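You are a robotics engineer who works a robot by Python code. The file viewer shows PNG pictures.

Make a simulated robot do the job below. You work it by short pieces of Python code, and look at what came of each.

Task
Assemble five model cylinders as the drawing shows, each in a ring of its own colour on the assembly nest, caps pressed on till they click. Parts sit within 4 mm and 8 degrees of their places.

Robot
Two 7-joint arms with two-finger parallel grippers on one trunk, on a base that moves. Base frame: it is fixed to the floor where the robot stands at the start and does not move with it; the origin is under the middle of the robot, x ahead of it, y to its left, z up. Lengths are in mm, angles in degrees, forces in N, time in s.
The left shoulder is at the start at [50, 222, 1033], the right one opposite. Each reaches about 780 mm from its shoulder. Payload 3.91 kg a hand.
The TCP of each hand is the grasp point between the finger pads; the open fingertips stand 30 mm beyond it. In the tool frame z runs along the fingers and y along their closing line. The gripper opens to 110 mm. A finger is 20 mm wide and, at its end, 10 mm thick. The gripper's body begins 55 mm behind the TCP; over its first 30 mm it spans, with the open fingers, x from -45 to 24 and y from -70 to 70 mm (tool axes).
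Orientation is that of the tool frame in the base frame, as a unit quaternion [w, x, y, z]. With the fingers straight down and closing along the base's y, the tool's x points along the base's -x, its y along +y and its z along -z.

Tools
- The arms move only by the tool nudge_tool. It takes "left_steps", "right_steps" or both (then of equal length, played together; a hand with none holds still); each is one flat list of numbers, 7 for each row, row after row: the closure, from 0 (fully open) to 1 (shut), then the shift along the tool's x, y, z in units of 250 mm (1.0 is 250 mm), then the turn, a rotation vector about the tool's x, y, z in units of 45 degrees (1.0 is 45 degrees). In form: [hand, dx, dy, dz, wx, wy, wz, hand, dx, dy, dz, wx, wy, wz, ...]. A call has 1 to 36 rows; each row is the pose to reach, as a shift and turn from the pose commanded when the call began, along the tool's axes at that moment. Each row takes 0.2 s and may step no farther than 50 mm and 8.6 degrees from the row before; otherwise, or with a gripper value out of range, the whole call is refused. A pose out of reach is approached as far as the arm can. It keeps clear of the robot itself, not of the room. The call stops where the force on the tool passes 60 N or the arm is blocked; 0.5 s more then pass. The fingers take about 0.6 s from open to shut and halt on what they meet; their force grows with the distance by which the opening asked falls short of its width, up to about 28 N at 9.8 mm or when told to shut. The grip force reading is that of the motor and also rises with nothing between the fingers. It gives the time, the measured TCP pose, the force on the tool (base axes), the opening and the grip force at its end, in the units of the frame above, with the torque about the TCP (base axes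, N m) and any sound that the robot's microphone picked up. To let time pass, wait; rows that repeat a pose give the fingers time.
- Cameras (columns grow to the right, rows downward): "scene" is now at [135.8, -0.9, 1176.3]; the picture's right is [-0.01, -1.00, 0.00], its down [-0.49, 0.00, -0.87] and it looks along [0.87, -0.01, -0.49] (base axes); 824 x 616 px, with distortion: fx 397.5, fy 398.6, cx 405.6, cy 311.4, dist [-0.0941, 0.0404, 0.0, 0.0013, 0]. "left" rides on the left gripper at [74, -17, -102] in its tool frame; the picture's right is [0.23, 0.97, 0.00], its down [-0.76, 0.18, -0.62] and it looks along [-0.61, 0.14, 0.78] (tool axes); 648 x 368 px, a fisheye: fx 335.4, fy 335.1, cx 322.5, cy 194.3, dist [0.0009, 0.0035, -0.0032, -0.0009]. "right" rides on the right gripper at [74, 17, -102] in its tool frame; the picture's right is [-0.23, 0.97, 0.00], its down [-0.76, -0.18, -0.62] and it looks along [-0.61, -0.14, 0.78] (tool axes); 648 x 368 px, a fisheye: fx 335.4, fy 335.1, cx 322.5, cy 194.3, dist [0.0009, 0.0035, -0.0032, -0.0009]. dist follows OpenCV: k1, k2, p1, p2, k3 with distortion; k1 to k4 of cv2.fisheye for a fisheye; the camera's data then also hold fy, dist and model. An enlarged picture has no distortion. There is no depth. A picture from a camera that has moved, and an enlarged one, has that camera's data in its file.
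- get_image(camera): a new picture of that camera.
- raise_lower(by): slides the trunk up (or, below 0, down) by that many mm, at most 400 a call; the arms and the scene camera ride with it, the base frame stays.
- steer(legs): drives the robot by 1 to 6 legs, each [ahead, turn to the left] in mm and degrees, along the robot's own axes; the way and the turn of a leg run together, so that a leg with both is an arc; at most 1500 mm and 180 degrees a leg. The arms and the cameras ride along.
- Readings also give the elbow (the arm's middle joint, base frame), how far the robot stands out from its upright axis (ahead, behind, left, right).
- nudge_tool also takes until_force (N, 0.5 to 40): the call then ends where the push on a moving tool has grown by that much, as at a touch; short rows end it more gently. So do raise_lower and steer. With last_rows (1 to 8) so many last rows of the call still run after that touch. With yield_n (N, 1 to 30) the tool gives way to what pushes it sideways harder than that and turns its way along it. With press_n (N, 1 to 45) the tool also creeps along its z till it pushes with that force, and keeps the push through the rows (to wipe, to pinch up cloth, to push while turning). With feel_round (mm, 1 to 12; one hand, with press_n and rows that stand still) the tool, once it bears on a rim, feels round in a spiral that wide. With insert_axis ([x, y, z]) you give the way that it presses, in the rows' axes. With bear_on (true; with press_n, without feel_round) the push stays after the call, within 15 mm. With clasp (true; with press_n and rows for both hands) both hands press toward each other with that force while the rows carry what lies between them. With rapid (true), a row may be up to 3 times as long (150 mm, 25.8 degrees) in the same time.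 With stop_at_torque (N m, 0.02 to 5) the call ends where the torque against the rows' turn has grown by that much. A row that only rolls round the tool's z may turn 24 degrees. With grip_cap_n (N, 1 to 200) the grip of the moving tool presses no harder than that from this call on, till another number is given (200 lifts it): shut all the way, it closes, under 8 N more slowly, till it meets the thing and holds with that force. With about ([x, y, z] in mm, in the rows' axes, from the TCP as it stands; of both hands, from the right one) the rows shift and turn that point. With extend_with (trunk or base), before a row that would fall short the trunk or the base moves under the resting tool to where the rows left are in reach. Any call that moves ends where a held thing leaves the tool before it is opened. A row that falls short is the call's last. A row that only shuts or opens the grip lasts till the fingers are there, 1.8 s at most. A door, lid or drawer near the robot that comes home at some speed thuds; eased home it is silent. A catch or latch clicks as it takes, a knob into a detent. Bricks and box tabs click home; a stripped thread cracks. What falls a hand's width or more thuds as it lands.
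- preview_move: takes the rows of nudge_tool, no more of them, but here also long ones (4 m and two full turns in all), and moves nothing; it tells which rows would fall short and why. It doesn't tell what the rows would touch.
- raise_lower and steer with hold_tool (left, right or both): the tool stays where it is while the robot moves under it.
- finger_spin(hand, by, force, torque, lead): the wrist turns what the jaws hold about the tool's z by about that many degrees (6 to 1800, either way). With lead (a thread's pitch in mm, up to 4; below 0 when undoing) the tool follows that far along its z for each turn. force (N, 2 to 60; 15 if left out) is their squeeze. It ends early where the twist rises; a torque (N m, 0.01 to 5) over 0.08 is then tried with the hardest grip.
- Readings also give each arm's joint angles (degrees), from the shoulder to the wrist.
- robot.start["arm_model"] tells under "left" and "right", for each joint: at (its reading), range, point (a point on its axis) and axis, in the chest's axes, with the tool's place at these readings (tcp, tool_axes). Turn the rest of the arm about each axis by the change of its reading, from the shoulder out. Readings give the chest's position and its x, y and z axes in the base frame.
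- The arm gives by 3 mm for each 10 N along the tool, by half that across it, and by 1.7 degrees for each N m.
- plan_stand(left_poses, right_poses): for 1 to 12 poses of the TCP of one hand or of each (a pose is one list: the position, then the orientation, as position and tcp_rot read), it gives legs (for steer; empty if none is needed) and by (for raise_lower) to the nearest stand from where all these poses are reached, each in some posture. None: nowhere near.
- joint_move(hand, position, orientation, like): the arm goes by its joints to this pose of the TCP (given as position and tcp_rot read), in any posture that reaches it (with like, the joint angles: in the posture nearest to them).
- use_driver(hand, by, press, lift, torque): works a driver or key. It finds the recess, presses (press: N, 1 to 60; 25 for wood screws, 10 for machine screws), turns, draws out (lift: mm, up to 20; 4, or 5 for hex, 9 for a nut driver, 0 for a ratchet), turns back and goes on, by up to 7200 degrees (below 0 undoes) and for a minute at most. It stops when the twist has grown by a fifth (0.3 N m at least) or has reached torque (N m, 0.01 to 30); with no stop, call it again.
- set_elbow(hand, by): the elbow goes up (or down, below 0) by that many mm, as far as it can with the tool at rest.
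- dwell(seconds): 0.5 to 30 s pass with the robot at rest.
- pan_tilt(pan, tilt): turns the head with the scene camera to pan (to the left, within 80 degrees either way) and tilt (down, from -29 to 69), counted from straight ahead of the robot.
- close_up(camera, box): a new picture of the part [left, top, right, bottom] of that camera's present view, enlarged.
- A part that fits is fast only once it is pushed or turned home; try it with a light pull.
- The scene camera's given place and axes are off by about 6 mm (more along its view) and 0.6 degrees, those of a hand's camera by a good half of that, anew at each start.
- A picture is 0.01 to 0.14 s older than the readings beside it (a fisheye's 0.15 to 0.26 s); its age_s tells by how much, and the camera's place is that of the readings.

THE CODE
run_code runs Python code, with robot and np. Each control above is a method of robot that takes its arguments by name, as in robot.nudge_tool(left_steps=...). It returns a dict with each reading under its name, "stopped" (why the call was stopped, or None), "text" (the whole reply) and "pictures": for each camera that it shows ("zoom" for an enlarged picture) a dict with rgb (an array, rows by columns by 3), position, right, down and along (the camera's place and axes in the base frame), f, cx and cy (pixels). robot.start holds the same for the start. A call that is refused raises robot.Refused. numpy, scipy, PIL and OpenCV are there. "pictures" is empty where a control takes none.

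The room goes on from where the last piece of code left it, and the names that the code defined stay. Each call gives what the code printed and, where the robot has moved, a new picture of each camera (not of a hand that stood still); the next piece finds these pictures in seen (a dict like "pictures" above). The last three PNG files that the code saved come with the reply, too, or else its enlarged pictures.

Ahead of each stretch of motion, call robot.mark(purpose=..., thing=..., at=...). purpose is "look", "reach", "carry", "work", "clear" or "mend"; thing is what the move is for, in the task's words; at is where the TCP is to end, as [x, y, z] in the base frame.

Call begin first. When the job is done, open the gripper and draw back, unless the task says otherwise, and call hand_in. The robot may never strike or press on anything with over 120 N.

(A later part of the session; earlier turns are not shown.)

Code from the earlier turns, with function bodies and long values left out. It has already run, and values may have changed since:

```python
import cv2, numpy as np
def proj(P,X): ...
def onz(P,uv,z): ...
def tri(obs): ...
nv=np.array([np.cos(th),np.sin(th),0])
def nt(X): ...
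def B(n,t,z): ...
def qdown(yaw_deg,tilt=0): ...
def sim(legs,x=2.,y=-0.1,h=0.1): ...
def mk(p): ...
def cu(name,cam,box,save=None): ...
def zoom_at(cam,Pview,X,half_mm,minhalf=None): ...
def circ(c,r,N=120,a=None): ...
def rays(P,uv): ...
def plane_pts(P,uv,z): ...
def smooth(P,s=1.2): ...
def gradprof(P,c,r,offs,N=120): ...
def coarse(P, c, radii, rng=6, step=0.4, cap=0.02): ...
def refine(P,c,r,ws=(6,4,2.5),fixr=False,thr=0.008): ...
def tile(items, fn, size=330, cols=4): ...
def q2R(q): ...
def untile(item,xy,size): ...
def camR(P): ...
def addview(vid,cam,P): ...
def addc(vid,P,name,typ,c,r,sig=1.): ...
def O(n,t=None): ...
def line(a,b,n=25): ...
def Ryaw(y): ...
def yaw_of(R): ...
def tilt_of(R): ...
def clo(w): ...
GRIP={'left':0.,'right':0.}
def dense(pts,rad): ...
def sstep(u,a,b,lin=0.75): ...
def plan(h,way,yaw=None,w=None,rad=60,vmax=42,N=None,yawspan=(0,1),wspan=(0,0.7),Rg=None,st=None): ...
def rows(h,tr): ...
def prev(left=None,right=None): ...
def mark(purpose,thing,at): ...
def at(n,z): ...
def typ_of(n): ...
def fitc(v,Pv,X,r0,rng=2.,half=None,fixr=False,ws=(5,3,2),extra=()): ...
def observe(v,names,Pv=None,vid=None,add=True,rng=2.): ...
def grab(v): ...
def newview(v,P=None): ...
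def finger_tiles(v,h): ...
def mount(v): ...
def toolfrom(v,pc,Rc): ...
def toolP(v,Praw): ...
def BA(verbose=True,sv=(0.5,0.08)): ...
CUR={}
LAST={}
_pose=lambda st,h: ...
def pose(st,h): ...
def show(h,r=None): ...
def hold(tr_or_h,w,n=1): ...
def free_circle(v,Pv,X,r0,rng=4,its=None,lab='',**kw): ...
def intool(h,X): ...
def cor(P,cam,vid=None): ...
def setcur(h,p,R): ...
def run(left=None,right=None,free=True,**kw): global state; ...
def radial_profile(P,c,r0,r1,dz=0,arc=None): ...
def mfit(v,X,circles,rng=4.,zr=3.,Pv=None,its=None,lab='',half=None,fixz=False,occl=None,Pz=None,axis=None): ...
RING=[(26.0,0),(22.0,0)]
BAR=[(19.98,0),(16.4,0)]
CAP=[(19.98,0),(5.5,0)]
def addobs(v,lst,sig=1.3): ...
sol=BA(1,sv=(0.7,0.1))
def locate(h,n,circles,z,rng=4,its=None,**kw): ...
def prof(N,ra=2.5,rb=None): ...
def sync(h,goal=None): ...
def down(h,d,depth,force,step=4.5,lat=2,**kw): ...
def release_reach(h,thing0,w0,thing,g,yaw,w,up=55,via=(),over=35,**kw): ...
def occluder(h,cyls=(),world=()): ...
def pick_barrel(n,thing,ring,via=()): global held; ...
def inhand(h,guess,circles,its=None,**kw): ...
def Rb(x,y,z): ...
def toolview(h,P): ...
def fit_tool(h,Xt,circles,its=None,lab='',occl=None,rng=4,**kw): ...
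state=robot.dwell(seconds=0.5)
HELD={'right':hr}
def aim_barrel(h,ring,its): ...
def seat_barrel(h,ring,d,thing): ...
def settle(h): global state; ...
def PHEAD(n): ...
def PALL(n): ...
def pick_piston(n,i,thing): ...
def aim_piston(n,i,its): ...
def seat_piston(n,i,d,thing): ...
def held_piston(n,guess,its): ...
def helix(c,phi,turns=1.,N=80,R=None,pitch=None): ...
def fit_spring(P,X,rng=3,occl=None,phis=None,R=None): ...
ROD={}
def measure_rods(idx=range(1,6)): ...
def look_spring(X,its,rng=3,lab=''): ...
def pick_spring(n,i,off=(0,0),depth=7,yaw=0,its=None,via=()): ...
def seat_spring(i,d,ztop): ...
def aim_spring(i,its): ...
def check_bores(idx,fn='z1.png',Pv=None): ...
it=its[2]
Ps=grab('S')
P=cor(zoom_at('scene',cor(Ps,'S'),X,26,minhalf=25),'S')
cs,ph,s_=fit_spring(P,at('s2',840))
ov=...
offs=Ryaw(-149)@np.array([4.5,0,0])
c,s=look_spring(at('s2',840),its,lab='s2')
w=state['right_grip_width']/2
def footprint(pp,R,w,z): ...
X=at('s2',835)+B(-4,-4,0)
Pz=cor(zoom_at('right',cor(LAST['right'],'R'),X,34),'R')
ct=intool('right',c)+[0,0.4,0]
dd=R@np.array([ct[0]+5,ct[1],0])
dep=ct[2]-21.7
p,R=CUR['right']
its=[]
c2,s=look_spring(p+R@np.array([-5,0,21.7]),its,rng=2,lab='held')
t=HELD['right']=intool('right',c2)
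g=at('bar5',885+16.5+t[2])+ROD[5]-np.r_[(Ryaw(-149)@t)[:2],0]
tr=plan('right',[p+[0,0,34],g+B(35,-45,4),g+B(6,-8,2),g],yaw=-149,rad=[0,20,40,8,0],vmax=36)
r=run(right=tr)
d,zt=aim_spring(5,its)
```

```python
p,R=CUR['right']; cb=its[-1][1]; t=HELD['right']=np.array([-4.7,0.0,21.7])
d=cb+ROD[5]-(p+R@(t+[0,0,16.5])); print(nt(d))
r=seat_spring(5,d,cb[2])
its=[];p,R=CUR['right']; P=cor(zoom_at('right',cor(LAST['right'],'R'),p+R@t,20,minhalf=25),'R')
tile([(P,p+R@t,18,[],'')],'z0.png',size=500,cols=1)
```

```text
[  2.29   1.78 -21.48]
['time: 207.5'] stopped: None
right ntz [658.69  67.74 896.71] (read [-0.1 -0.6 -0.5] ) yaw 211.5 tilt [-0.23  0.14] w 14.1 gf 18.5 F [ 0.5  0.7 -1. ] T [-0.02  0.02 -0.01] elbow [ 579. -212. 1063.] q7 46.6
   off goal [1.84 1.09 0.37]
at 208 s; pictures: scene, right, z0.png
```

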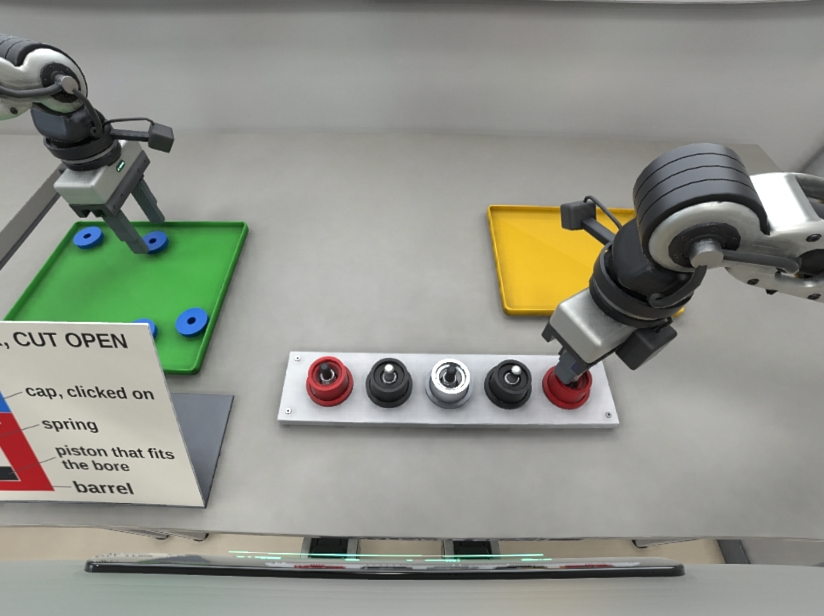

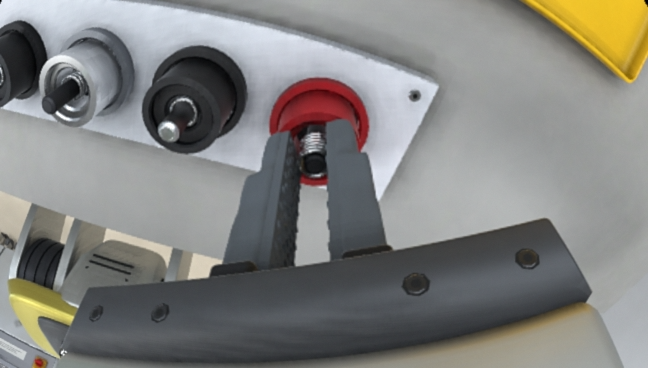

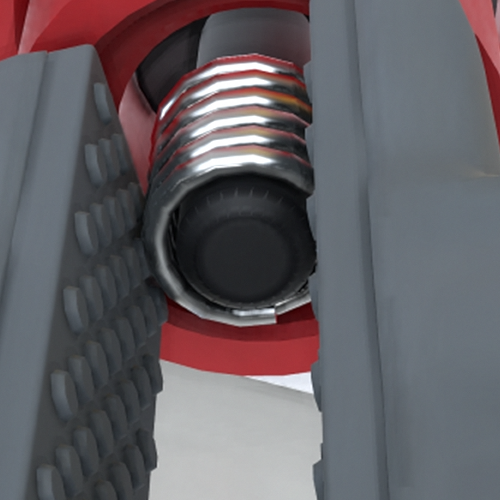

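```python
g=B(790,-165,965)
mark('clear','spring',g); run(right=hold('right',24))
p,R=CUR['right']; run(right=plan('right',[p+[0,0,45],g],rad=30))
check_bores(range(1,6)); measure_rods()
Ps=grab('S')
for i in range(1,6):
    X=at('bar%d'%i,857); P=cor(zoom_at('scene',cor(Ps,'S'),X,16,minhalf=25),'S')
    best=[]
    for z in np.arange(854,863,1.0):
        c,ph,s=fit_spring(P,np.r_[X[:2],z]+ROD[i],rng=0.75,occl=lambda P_,Y:(Y[:,:2]-X[:2])@nv[:2]>2,phis=np.radians(np.arange(0,360,45))); best.append(s)
    print(i,best)
```

```text
['time: 208.1'] stopped: None
right ntz [658.52  67.87 896.69] (read [-0.2 -0.6 -0.5] ) yaw 211.5 tilt [-0.2   0.16] w 24.2 gf 0.0 F [ 0.5  0.5 -0.1] T [-0.04  0.   -0.01] elbow [ 579. -212. 1063.] q7 46.6
   off goal [-0.17  0.13 -0.02]
['time: 210.7'] stopped: None
right ntz [ 788.   -165.31  966.51] (read [-0.4 -0.9  0.1] ) yaw 211.5 tilt [-0.17  0.15] w 24.2 gf 0.1 F [-0.  -0.7 -0.6] T [-0.02 -0.   -0.01] elbow [ 517. -256. 1115.] q7 -9.4
   off goal [-2.   -0.31  1.51]
1 [652.87 326.15 863.  ] 1.0 rod off [-0.54 -0.24 16.3 ] 0.99
2 [652.59 259.93 863.  ] 0.95 rod off [-0.09 -0.4  16.3 ] 0.74
3 [652.37 194.74 863.  ] 1.0 rod off [-0.39  0.45 16.3 ] 0.97
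4 [652.72 128.5  863.  ] 0.97 rod off [ 0.37 -0.2  16.3 ] 0.84
5 [653.26  62.66 863.  ] 0.99 rod off [-0.43  0.4  16.3 ] 0.92
1 [0.189, 0.208, 0.231, 0.368, 0.417, 0.419, 0.411, 0.407, 0.406]
2 [0.22, 0.411, 0.427, 0.428, 0.434, 0.439, 0.443, 0.44, 0.398]
3 [0.153, 0.183, 0.234, 0.268, 0.266, 0.269, 0.277, 0.281, 0.28]
4 [0.135, 0.214, 0.409, 0.406, 0.402, 0.393, 0.386, 0.381, 0.312]
5 [0.127, 0.11, 0.114, 0.201, 0.353, 0.345, 0.343, 0.343, 0.297]
at 211 s; pictures: scene, right, z1.png
```

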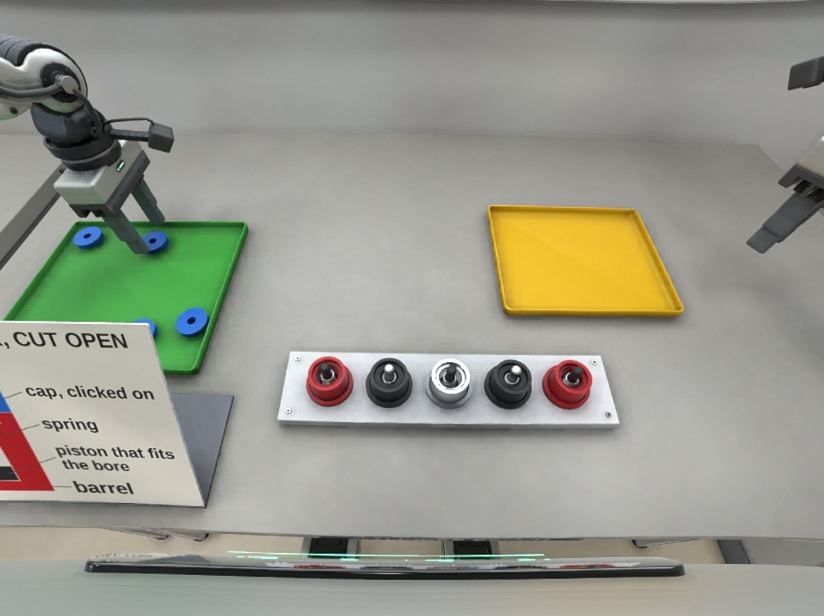

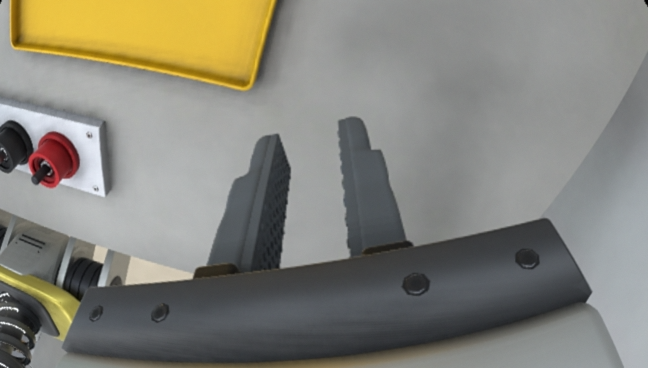

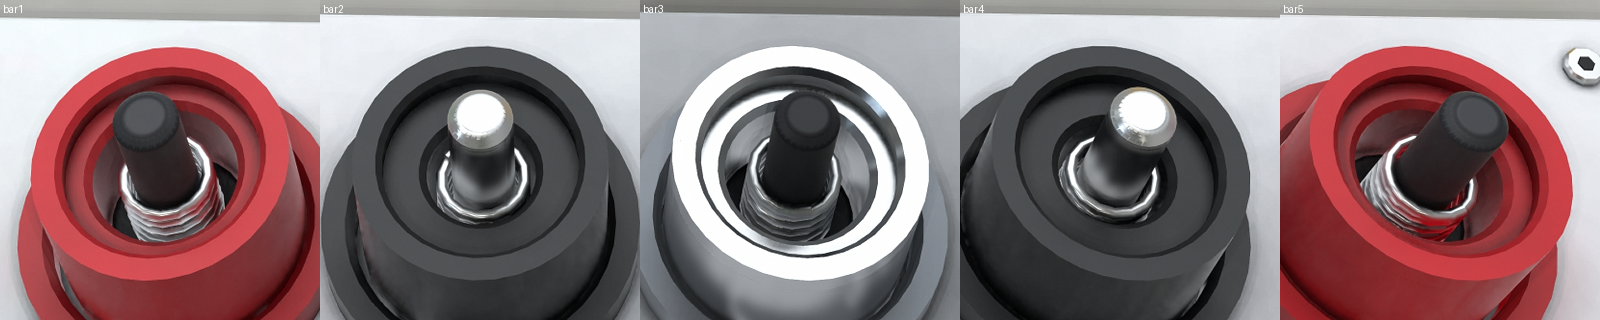

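```python
def pick_cap(n,i,yaw,off=np.zeros(3),via=(),guard=False,depth=6.3,up=30):
    its=[]; c,s,k=locate('left',n,CAP,835,its=its,occl=occluder('left')); assert s>0.7 and k>120
    g=c+off+[0,0,30-depth]; p,R=CUR['left']
    mark('reach','cap',g)
    if guard:
        r=down('left',g-p,p[2]-g[2],3,step=3.8,lat=1); assert not r['stopped']; run(hold('left',0))
    else:
        tl=plan('left',[np.r_[g[:2],p[2]-6],g],vmax=8,rad=4); run(tl+hold(tl,0))
    assert 36.5<state['left_grip_width']<40.5
    t=HELD['left']=inhand('left',CUR['left'][1].T@(-off)+[0,0,30-depth],CAP,its,rng=2.5,zr=2,occl=occluder('left'))
    p,R=CUR['left']; g=at('bar%d'%i,885+12+t[2])-np.r_[(Ryaw(yaw)@t)[:2],0]
    tl=plan('left',[p+[0,0,up]]+[B(*v) for v in via]+[g+B(62,22,2),g+B(10,2,1),g],yaw=yaw,rad=[0,18]+[60]*len(via)+[50,8,0],vmax=38,yawspan=(0.15,0.85))
    mark('carry','cap',g); r=run(tl); assert not r['stopped']
    return its
def aim_cap(i,its):
    settle('left'); t=HELD['left']=inhand('left',HELD['left'],CAP,its,rng=1.5,zr=2,occl=occluder('left')); p,R=CUR['left']
    cb,s,k=locate('left','bar%d'%i,BAR,863.5,rng=3.5,zr=2,its=its,occl=occluder('left',[(t[0],t[1],20,t[2],t[2]+8),(t[0],t[1],15,t[2],t[2]+12)],world=[(at('bar%d'%i,0),6,850,880)]))
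    d=cb+0.3*ROD[i]-(p+R@(t+[0,0,8])); print('move (flange underside to barrel top)',nt(d)); return d,cb
sync('left')
its=pick_cap('cap4',5,90); d,cb=aim_cap(5,its)
tile(its,'z0.png',size=400,cols=4)
```

```text
cap4 [872.45 620.17 835.24] d [ 0.24 -0.62  0.24] 1.0 125
['time: 212.6'] stopped: None
left ntz [872.57 620.04 860.2 ] (read [-0.5 -0.1 -0.1] ) yaw 90.0 tilt [0.17 0.04] w 38.8 gf 27.8 F [ 0.1  0.6 -0.5] T [-0.01 -0.03 -0.02] elbow [ 607.  689. 1146.] q7 -71.7
   off goal [ 0.11 -0.13  1.25]
held [ 0.39 -0.13 23.08] 0.99 97
['time: 217.2'] stopped: None
left ntz [653.17  63.51 920.14] (read [-0.1 -0.3 -0.1] ) yaw 90.0 tilt [0.09 0.01] w 38.8 gf 27.9 F [0.3 0.2 0.3] T [-0.02 -0.01  0.03] elbow [ 675.  345. 1173.] q7 9.1
   off goal [0.05 0.46 0.06]
held [ 0.31 -0.15 23.26] 0.95 101
bar5 [653.47  62.57 864.23] d [ 0.22 -0.09  0.73] 0.95 104
move (flange underside to barrel top) [  0.09  -0.56 -24.39]
at 218 s; pictures: scene, left, z0.png
```

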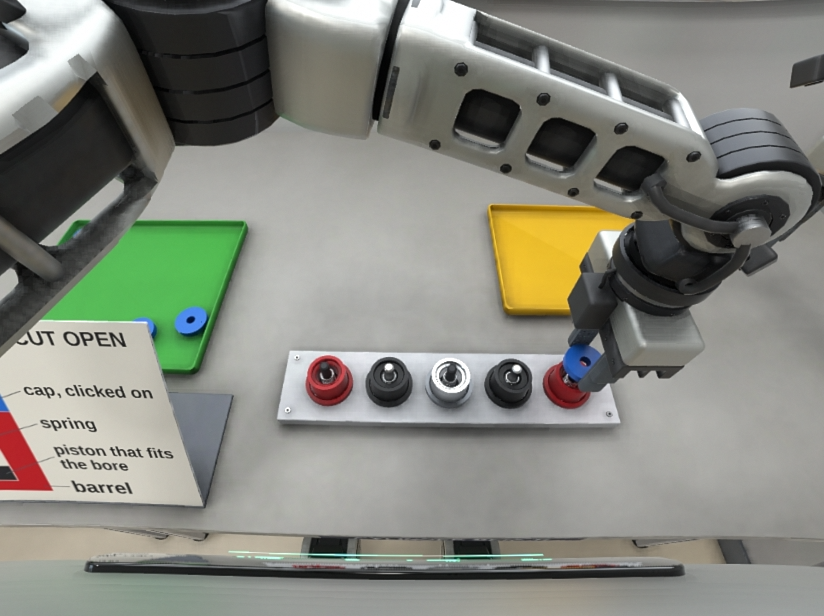

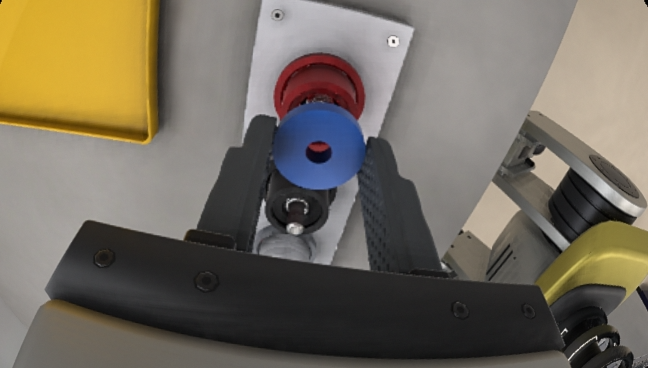

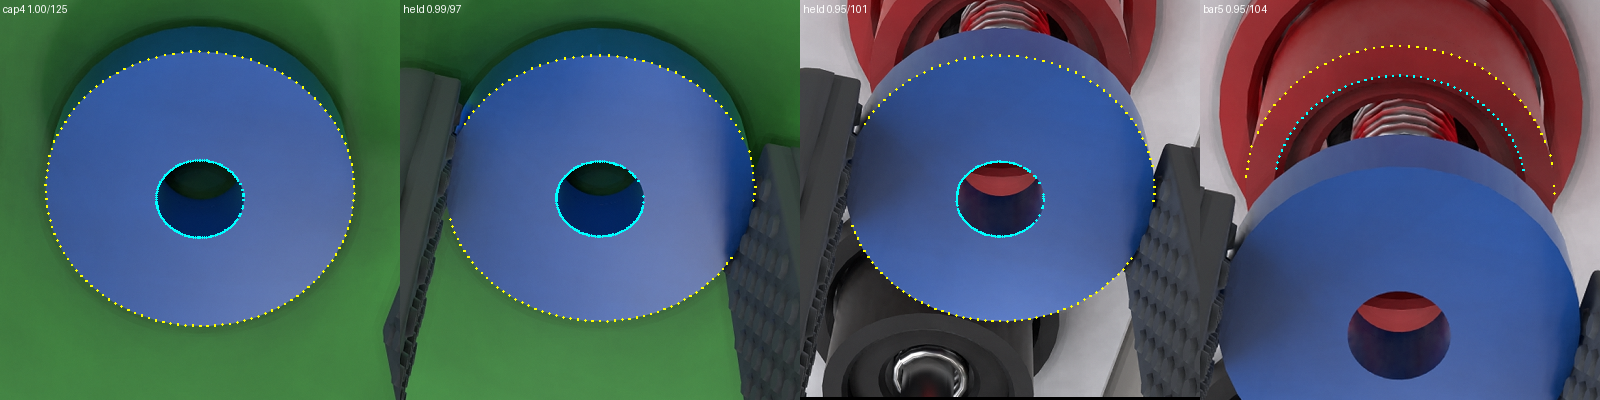

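```python
def cap_state(i,its):
    t=HELD['left']=inhand('left',HELD['left'],CAP[:1],its,rng=1.5,zr=2,occl=occluder('left',world=[(at('bar%d'%i,0),5,850,880)])); p,R=CUR['left']
    print('cap top',nt(p+R@t)); return p+R@t
mark('carry','cap',CUR['left'][0]+d)
p0=CUR['left'][0].copy()
r=down('left',d,-d[2]+2,7,lat=1); print('went down',p0[2]-CUR['left'][0][2],'of',-d[2])
its=[]; ct=cap_state(5,its)
X=at('bar5',865); P=cor(zoom_at('left',cor(LAST['left'],'L'),X,32),'L'); its.append((P,X,30,[],'hand'))
Ps=grab('S'); P=cor(zoom_at('scene',cor(Ps,'S'),X,32,minhalf=25),'S'); its.append((P,X,30,[],'scene'))
tile(its,'z0.png',size=520,cols=3)
```

```text
['time: 219.8', 'heard: snap', "stopped in row 6 (left hand): the force on the tool changed by as much as was asked; the commanded pose now lies on the row's line, as far along as the tool got"] stopped: stopped in row 6 (left hand): the force on the tool changed by as much as was asked; the commanded pose now lies on the row's line, as far along as the tool got
left ntz [652.97  63.04 894.9 ] (read [ 0.4 -0.6  0.2] ) yaw 90.0 tilt [ 0.15 -0.01] w 38.8 gf 27.8 F [0.3 0.4 0.2] T [ 0.01 -0.01  0.  ] elbow [ 676.  340. 1160.] q7 9.1
   off goal [-0.14  0.06  1.4 ]
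went down 24.98798971888391 of 24.39130101186231
held [ 0.29 -0.1  23.26] 0.96 99
cap top [653.14  62.75 871.63]
at 220 s; pictures: scene, left, z0.png
```

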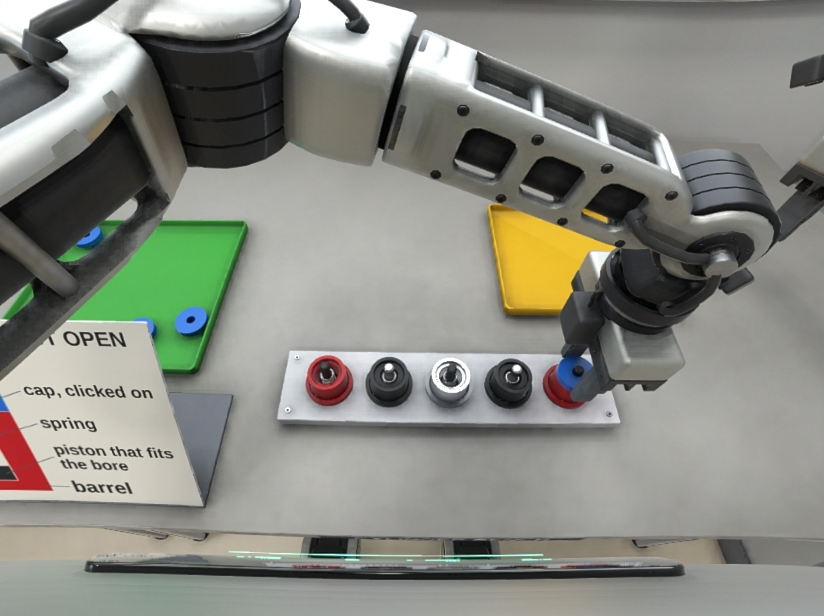

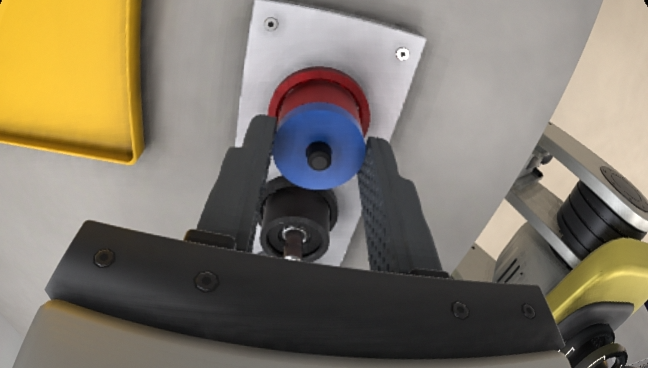

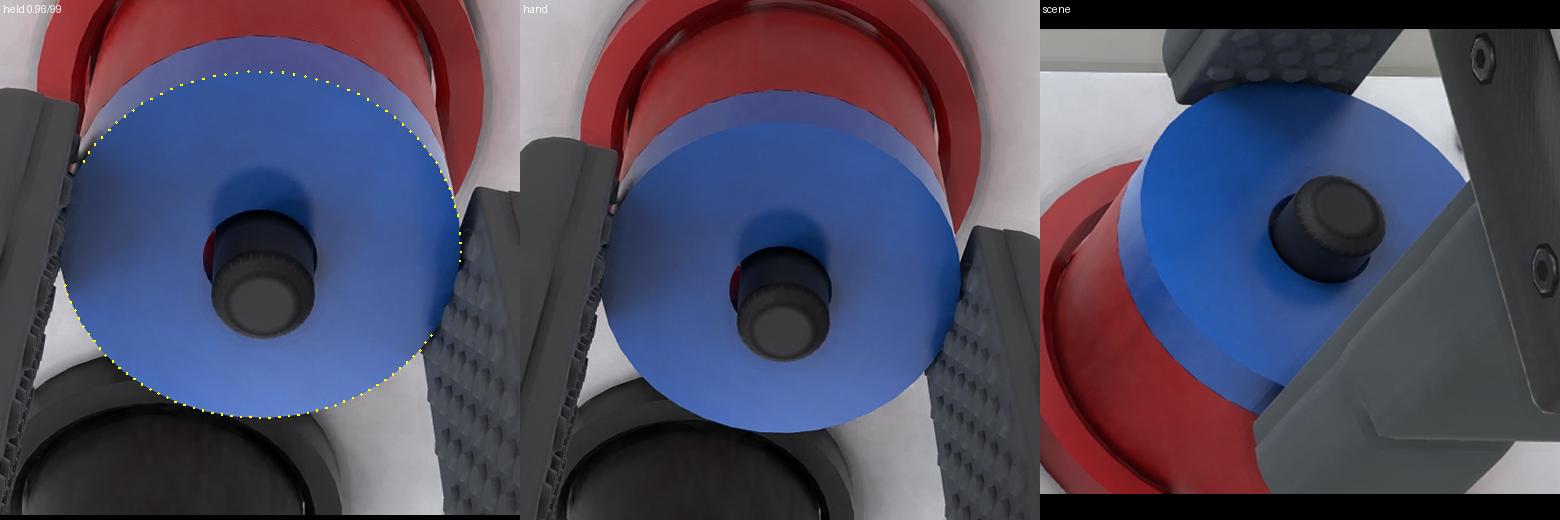

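```python
def pull(i,its):
    p,R=CUR['left']; t=HELD['left']
    def ringz():
        c,s,k=mfit('L',at('ring%d'%i,841.3),RING,rng=2.5,zr=3,occl=occluder('left',[(t[0],t[1],20,t[2],t[2]+38)])); return intool('left',c)[2]
    z0=ringz()
    mark('work','cap',p+[0,0,3.5])
    run([(GRIP['left'],p+[0,0,z],R) for z in (2,3.5,3.5)])
    print('ring fell back by %.1f'%(ringz()-z0))
    p,R=CUR['left']; c=p+R@t; P=cor(zoom_at('left',cor(LAST['left'],'L'),c-[0,0,15],34),'L')
    its.append((P,c-[0,0,15],30,[proj(P,circ(c-[0,0,8],20,40))],'pulled %d'%i))
    Ps=grab('S'); P=cor(zoom_at('scene',cor(Ps,'S'),c-[0,0,12],32,minhalf=25),'S'); its.append((P,c-[0,0,12],30,[],'scene'))
its=[]; pull(5,its); tile(its,'z0.png',size=600,cols=2)
```

```text
['time: 220.4'] stopped: None
left ntz [653.18  62.77 899.33] (read [-0.8 -1.2  0.1] ) yaw 90.0 tilt [ 0.16 -0.01] w 38.8 gf 28.3 F [-0.1  0.1 -0.5] T [ 0.02 -0.02 -0.03] elbow [ 679.  341. 1163.] q7 9.1
   off goal [ 0.21 -0.27  0.93]
ring fell back by 2.7
at 220 s; pictures: scene, left, z0.png
```

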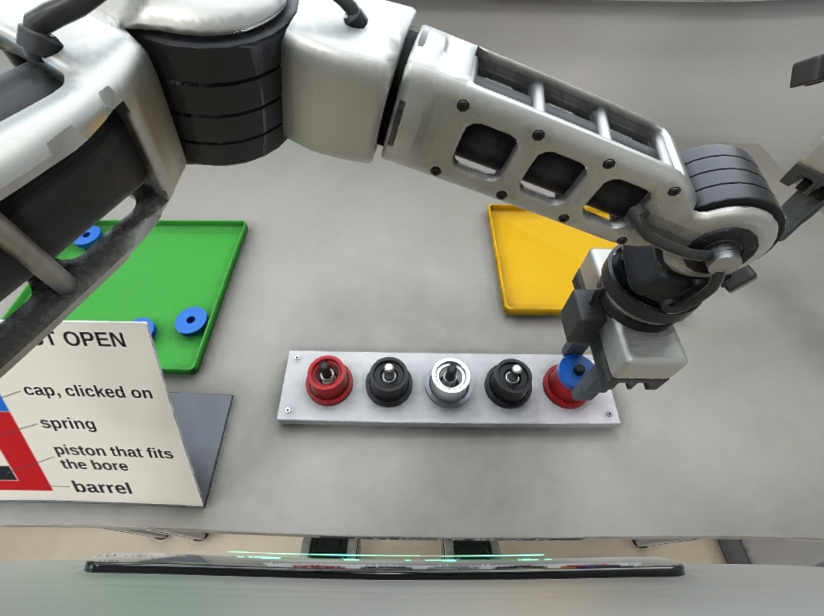

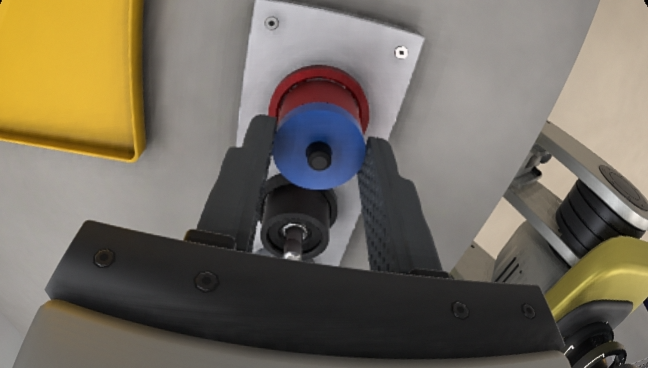

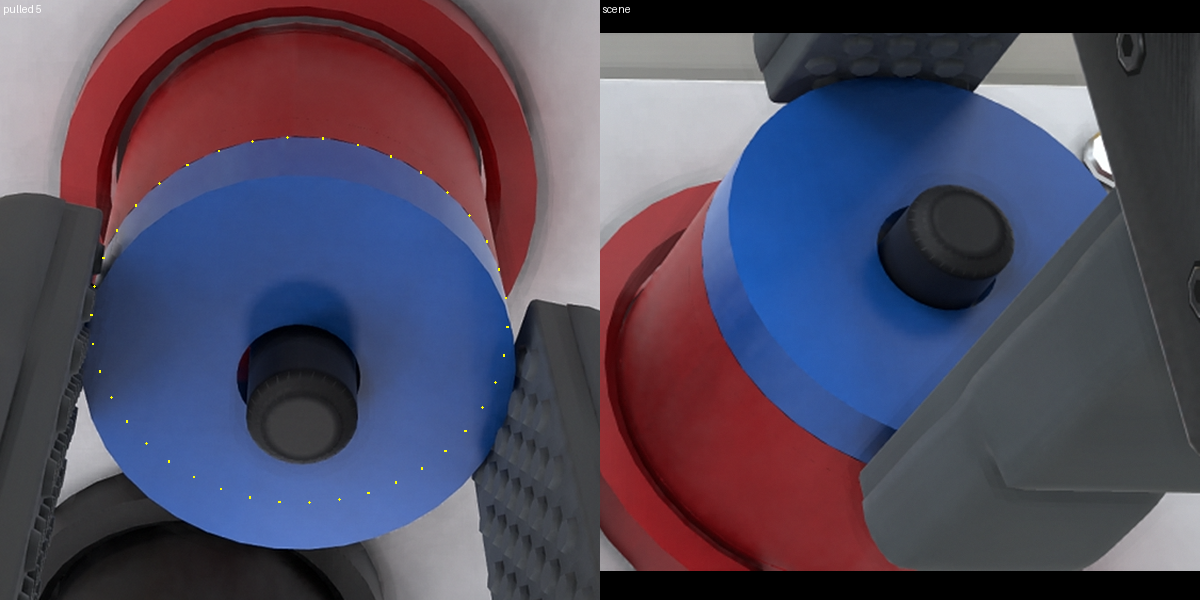

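```python
def set_back(i):
    mark('work','cap',CUR['left'][0]-[0,0,3.5])
    r=down('left',np.zeros(3),9,12,step=3); p,R=CUR['left']; z=(p+R@HELD['left'])[2]; print('cap top z %.1f'%z); assert r['stopped'] and z<873.2
set_back(5)
off5=Ryaw(45)@np.array([3.,0,0])
release_reach('left','cap',50,'cap',at('cap5',835+30+8)+B(0,-1,0)+off5,45,47,up=30,over=30,via=[(735,150,925)],yawspan=(0.1,0.85))
settle('left')
its=[]; c,s,k=locate('left','cap5',CAP,835,its=its,occl=occluder('left')); p,R=CUR['left']
X=at('cap5',835)+B(4,4,0); Pz=cor(zoom_at('left',cor(LAST['left'],'L'),X,50),'L')
its.append((Pz,X,48,[proj(Pz,footprint(c+off5,R,state['left_grip_width']/2,835))],'plan'))
tile(its[1:],'z0.png',size=800,cols=1)
```

```text
['time: 221.9', "stopped in row 3 (left hand): the force on the tool changed by as much as was asked; the commanded pose now lies on the row's line, as far along as the tool got"] stopped: stopped in row 3 (left hand): the force on the tool changed by as much as was asked; the commanded pose now lies on the row's line, as far along as the tool got
left ntz [652.68  63.65 895.4 ] (read [-0.3 -0.8 -1.2] ) yaw 90.1 tilt [ 0.18 -0.07] w 38.8 gf 27.8 F [ 0.6 -0.4  1.2] T [-0.03  0.01  0.01] elbow [ 676.  340. 1161.] q7 9.2
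   off goal [-0.5   0.88  5.07]
cap top z 872.1
['time: 222.4'] stopped: None
left ntz [652.62  63.67 895.35] (read [-0.4 -0.8 -1.2] ) yaw 90.1 tilt [ 0.18 -0.07] w 49.8 gf 0.2 F [-0.1  0.5  0. ] T [0.01 0.01 0.01] elbow [ 676.  340. 1161.] q7 9.2
   off goal [-0.06  0.02 -0.05]
['time: 227.4'] stopped: None
left ntz [881.13 724.42 873.18] (read [-0.7 -0.2 -0.7] ) yaw 45.0 tilt [-0.15  0.06] w 48.3 gf 0.2 F [-0.1 -0.1  0.2] T [ 0.04 -0.01 -0.03] elbow [ 603.  691. 1130.] q7 -137.9
   off goal [ 1.53 -1.95  0.18]
cap5 [881.77 728.61 835.82] d [ 0.05 -0.88  0.82] 1.0 122
at 228 s; pictures: scene, left, z0.png
```

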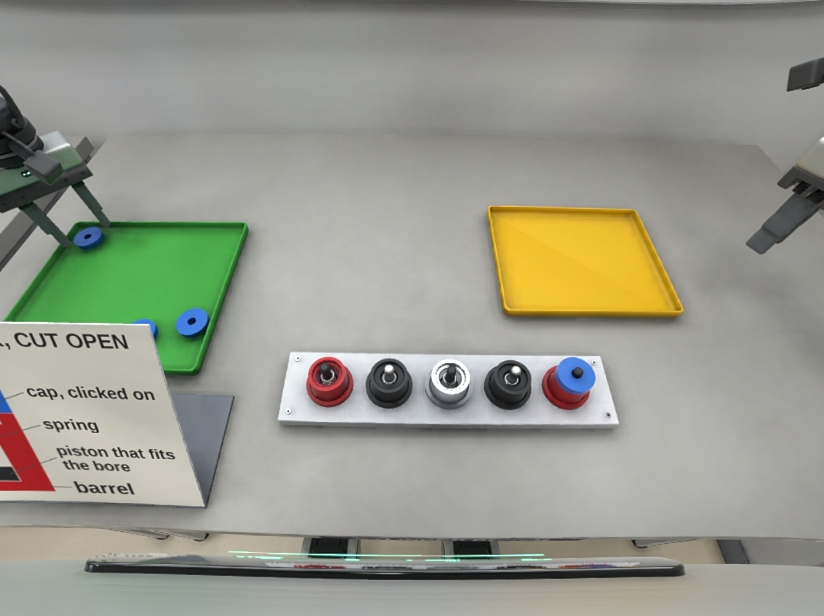

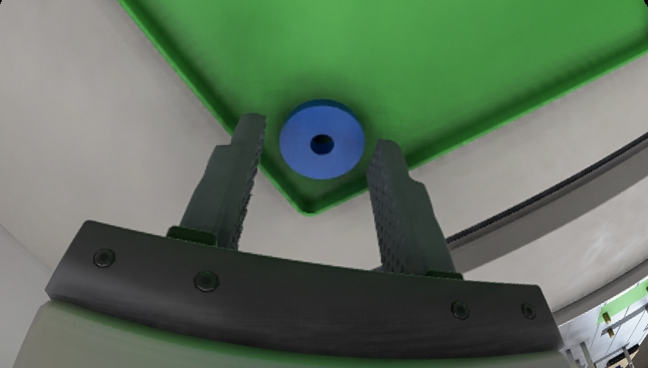

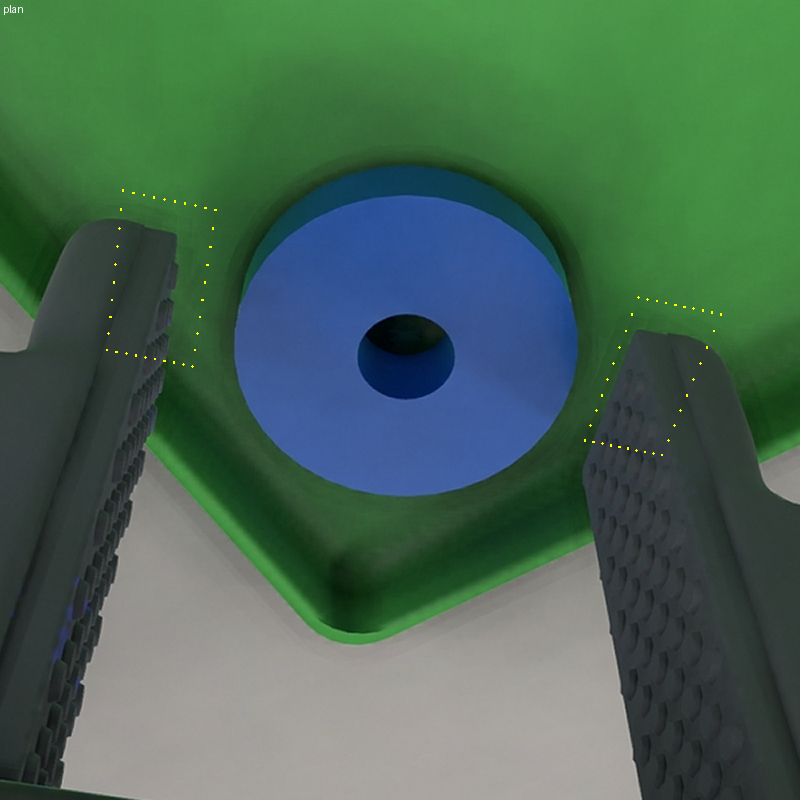

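```python
its=pick_cap('cap5',4,45,off=Ryaw(45)@np.array([3.5,0,0]),guard=True,via=[(800,450,905)]); d,cb=aim_cap(4,its)
tile(its,'z0.png',size=400,cols=4)
```

```text
cap5 [881.77 728.61 835.82] d [ 0.05 -0.88  0.82] 1.0 121
['time: 229.1'] stopped: None
left ntz [878.3  726.18 859.69] (read [-0.  -0.7 -0.2] ) yaw 44.9 tilt [-0.27  0.13] w 48.3 gf 0.1 F [-0.  -0.7 -0.9] T [ 0.01  0.03 -0.04] elbow [ 604.  689. 1124.] q7 -138.0
   off goal [-0.99  0.04  0.17]
['time: 230.1'] stopped: None
left ntz [878.14 726.69 859.86] (read [-0.5 -0.3  0.3] ) yaw 44.9 tilt [-0.26  0.13] w 38.9 gf 27.7 F [0.1 0.1 0. ] T [-0.02 -0.02 -0.02] elbow [ 603.  690. 1127.] q7 -138.2
   off goal [-0.16  0.51  0.17]
held [-5.04 -0.11 24.14] 1.0 102
['time: 235.1'] stopped: None
left ntz [649.35 126.22 921.13] (read [-0.8  0.5  0.6] ) yaw 45.0 tilt [ 0.01 -0.08] w 38.9 gf 28.0 F [1.3 0.8 0. ] T [0.02 0.01 0.  ] elbow [ 696.  401. 1174.] q7 -31.4
   off goal [ 0.27  1.21 -0.01]
held [-5.04 -0.17 24.13] 0.94 120
bar4 [653.2  128.51 863.69] d [0.47 0.01 0.19] 0.93 105
move (flange underside to barrel top) [ -0.01  -1.13 -25.4 ]
at 236 s; pictures: scene, left, z0.png
```

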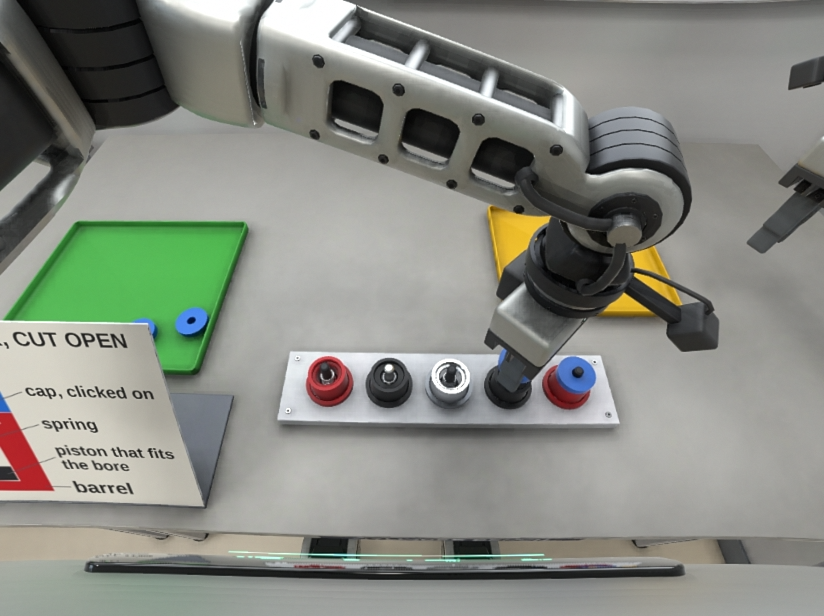

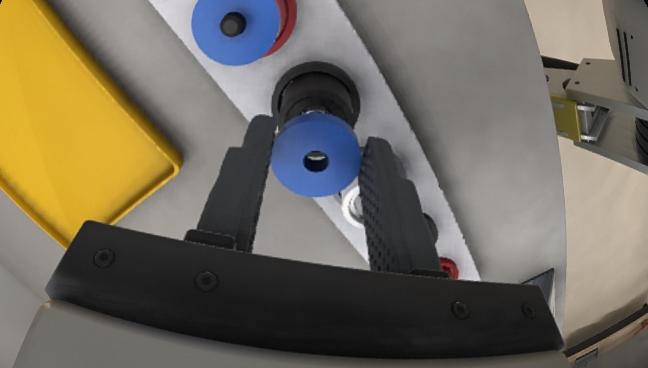

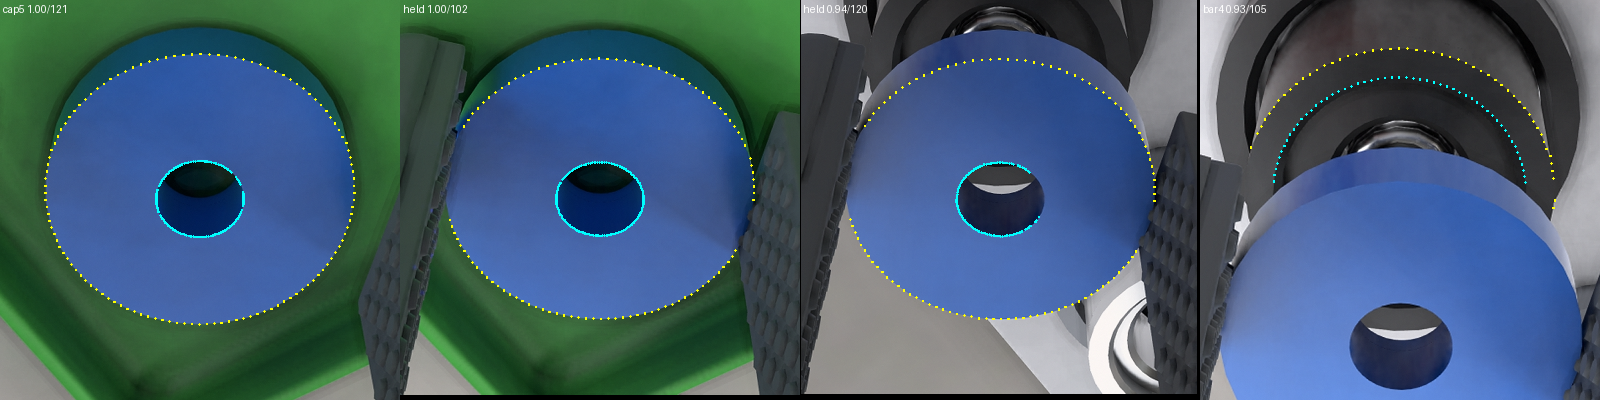

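```python
def press_cap(i,d,its,force=14):
    mark('work','cap',CUR['left'][0]+d); p0=CUR['left'][0].copy()
    r=down('left',d,-d[2]+6,force,lat=1); print('went down %.1f of %.1f'%(p0[2]-CUR['left'][0][2],-d[2]))
    cap_state(i,its); return 'heard' in r['text']
its=[]; ok=press_cap(4,d,its)
if ok: pull(4,its)
tile(its,'z0.png',size=500,cols=3)
```

```text
['time: 237.9', 'heard: snap', "stopped in row 7 (left hand): the force on the tool changed by as much as was asked; the commanded pose now lies on the row's line, as far along as the tool got"] stopped: stopped in row 7 (left hand): the force on the tool changed by as much as was asked; the commanded pose now lies on the row's line, as far along as the tool got
left ntz [650.16 124.72 895.67] (read [-0.3 -1.3  1.2] ) yaw 44.8 tilt [-0.04  0.05] w 38.9 gf 28.1 F [1.  0.1 1.5] T [ 0.02 -0.02  0.03] elbow [ 698.  400. 1159.] q7 -31.2
   off goal [ 0.54 -0.38  5.84]
went down 25.6 of 25.4
held [-5.04 -0.08 24.08] 0.98 99
cap top [653.77 128.24 871.59]
['time: 238.5'] stopped: None
left ntz [649.4  124.83 898.65] (read [-0.4  0.  -0.7] ) yaw 44.9 tilt [-0.01  0.03] w 38.9 gf 28.3 F [ 0.1 -0.  -0.5] T [ 0.01  0.01 -0.02] elbow [ 699.  400. 1162.] q7 -31.1
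   off goal [-0.76  0.11 -0.52]
ring fell back by 1.7
at 239 s; pictures: scene, left, z0.png
```

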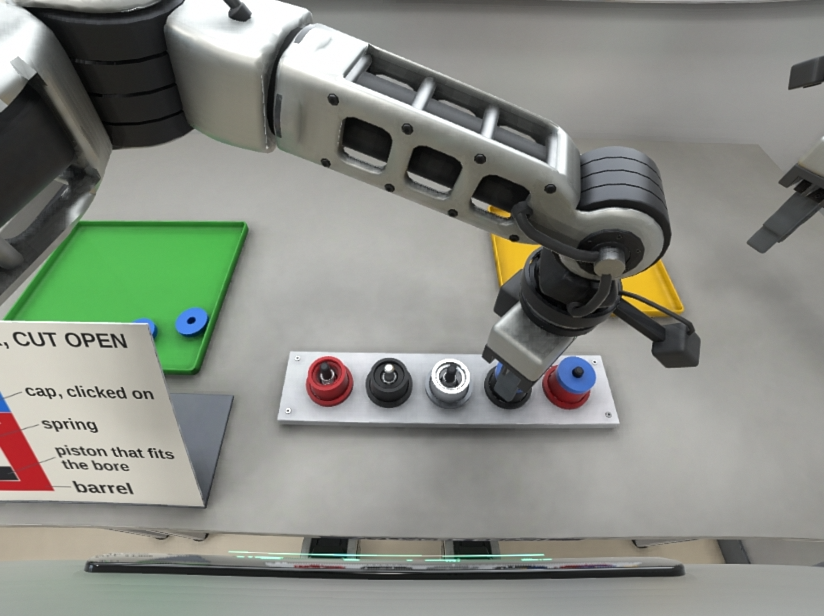

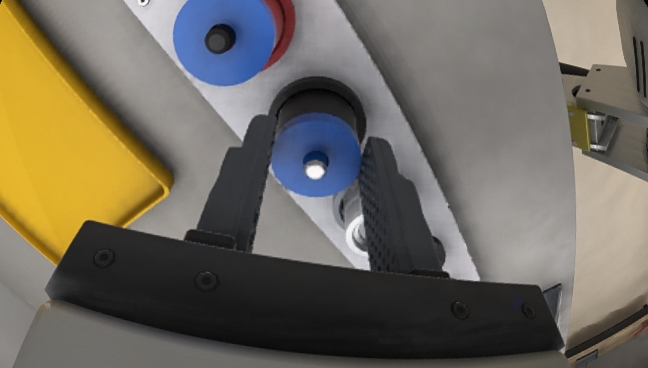

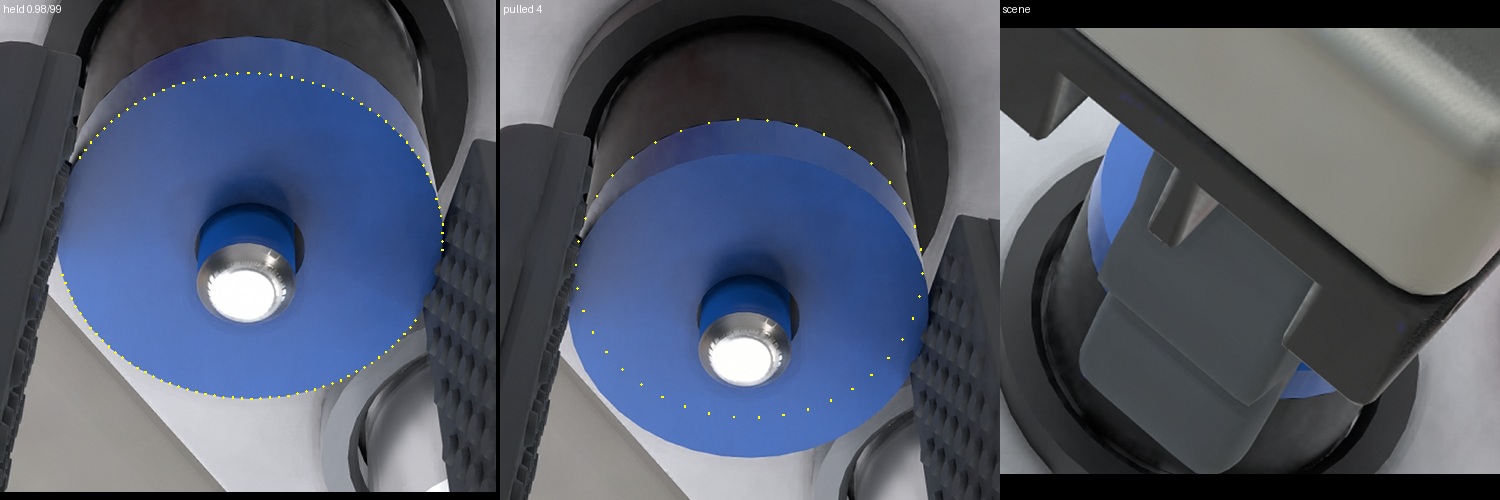

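```python
set_back(4)
release_reach('left','cap',50,'cap',at('cap1',835+30+8),90,50,up=30,over=30,via=[(738,230,925)],yawspan=(0.1,0.7))
settle('left')
its=pick_cap('cap1',3,90,via=[(742,400,905)]); d,cb=aim_cap(3,its)
tile(its,'z0.png',size=400,cols=4)
```

```text
['time: 239.9', "stopped in row 3 (left hand): the force on the tool changed by as much as was asked; the commanded pose now lies on the row's line, as far along as the tool got"] stopped: stopped in row 3 (left hand): the force on the tool changed by as much as was asked; the commanded pose now lies on the row's line, as far along as the tool got
left ntz [649.09 124.85 896.15] (read [-0.1  0.1 -0.8] ) yaw 45.0 tilt [0.02 0.21] w 38.9 gf 28.4 F [-0.2  0.6  0.3] T [-0.    0.02  0.  ] elbow [ 693.  396. 1162.] q7 -31.1
   off goal [-0.3   0.02  6.5 ]
cap top z 872.1
['time: 240.4'] stopped: None
left ntz [649.33 124.7  895.45] (read [-0.3  0.6 -0.1] ) yaw 45.0 tilt [ 0.01 -0.04] w 49.7 gf 0.0 F [ 0.4  0.9 -1.8] T [-0.02 -0.    0.  ] elbow [ 695.  400. 1158.] q7 -31.0
   off goal [ 0.24 -0.15 -0.7 ]
['time: 243.8'] stopped: None
left ntz [734.05 514.98 873.8 ] (read [ 1.  -1.1  0.3] ) yaw 90.0 tilt [-0.02 -0.05] w 49.7 gf 0.1 F [-0.5  0.4 -0.1] T [-0.03 -0.02  0.  ] elbow [ 557.  725. 1153.] q7 -36.0
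   off goal [0.78 1.64 0.8 ]
cap1 [733.58 513.89 836.82] d [0.31 0.56 1.82] 0.99 123
['time: 246.0'] stopped: None
left ntz [732.93 511.4  858.68] (read [-0.7 -0.3 -0.4] ) yaw 90.0 tilt [-0.07 -0.14] w 38.7 gf 28.1 F [-0.7  0.6  0.4] T [-0.01  0.03  0.  ] elbow [ 559.  723. 1151.] q7 -35.2
   off goal [-0.65 -2.49 -1.84]
held [-1.12 -0.1  22.67] 0.99 97
['time: 249.5'] stopped: None
left ntz [652.04 194.03 920.58] (read [-0.5 -0.7  0. ] ) yaw 90.0 tilt [-0.   -0.05] w 38.7 gf 28.2 F [0.3 1.3 0. ] T [ 0.   -0.02  0.02] elbow [ 703.  469. 1181.] q7 14.4
   off goal [-0.23  0.4   0.91]
held [-1.14 -0.08 22.67] 0.93 108
bar3 [652.44 194.71 864.81] d [ 0.08 -0.04  1.31] 0.94 105
move (flange underside to barrel top) [  0.09  -0.36 -25.19]
at 250 s; pictures: scene, left, z0.png
```

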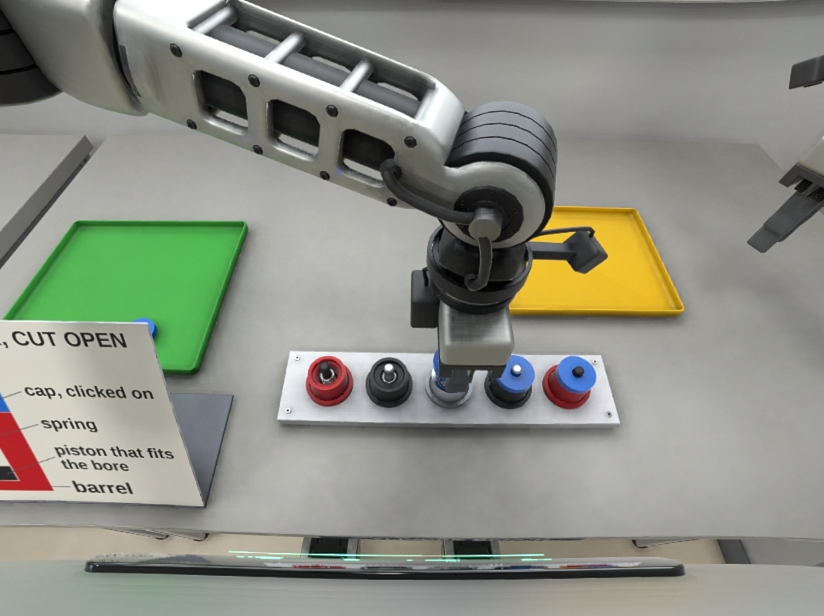

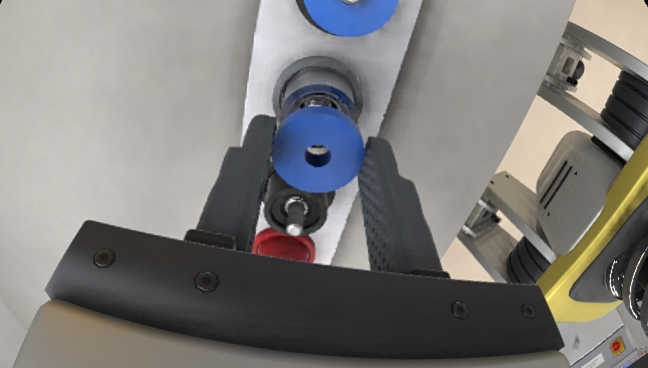

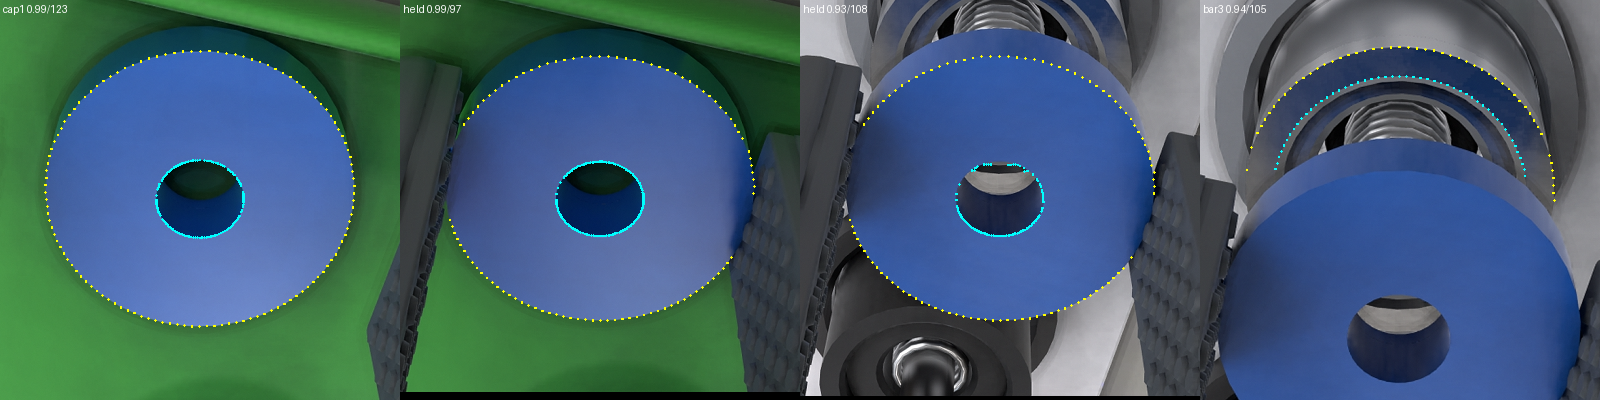

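```python
its=[]; ok=press_cap(3,d,its)
if ok: pull(3,its)
tile(its,'z0.png',size=500,cols=3)
```

```text
['time: 251.7', 'heard: snap'] stopped: None
left ntz [652.   194.19 894.15] (read [-0.2 -0.8 -0.9] ) yaw 90.0 tilt [ 0.11 -0.29] w 38.7 gf 27.7 F [-1.3 -0.2 13.8] T [ 0.03  0.02 -0.02] elbow [ 705.  464. 1164.] q7 14.8
   off goal [-0.24  0.44  4.67]
went down 26.5 of 25.2
held [-1.27 -0.07 22.91] 0.98 96
cap top [652.11 195.34 871.23]
['time: 252.4'] stopped: None
left ntz [652.04 194.16 894.2 ] (read [-0.2 -0.8 -0.8] ) yaw 90.0 tilt [ 0.1  -0.29] w 38.7 gf 27.5 F [ 0.3 -0.5  5. ] T [-0.01  0.   -0.04] elbow [ 705.  464. 1164.] q7 14.9
   off goal [ 0.03 -0.03 -3.45]
ring fell back by 0.1
at 252 s; pictures: scene, left, z0.png
```

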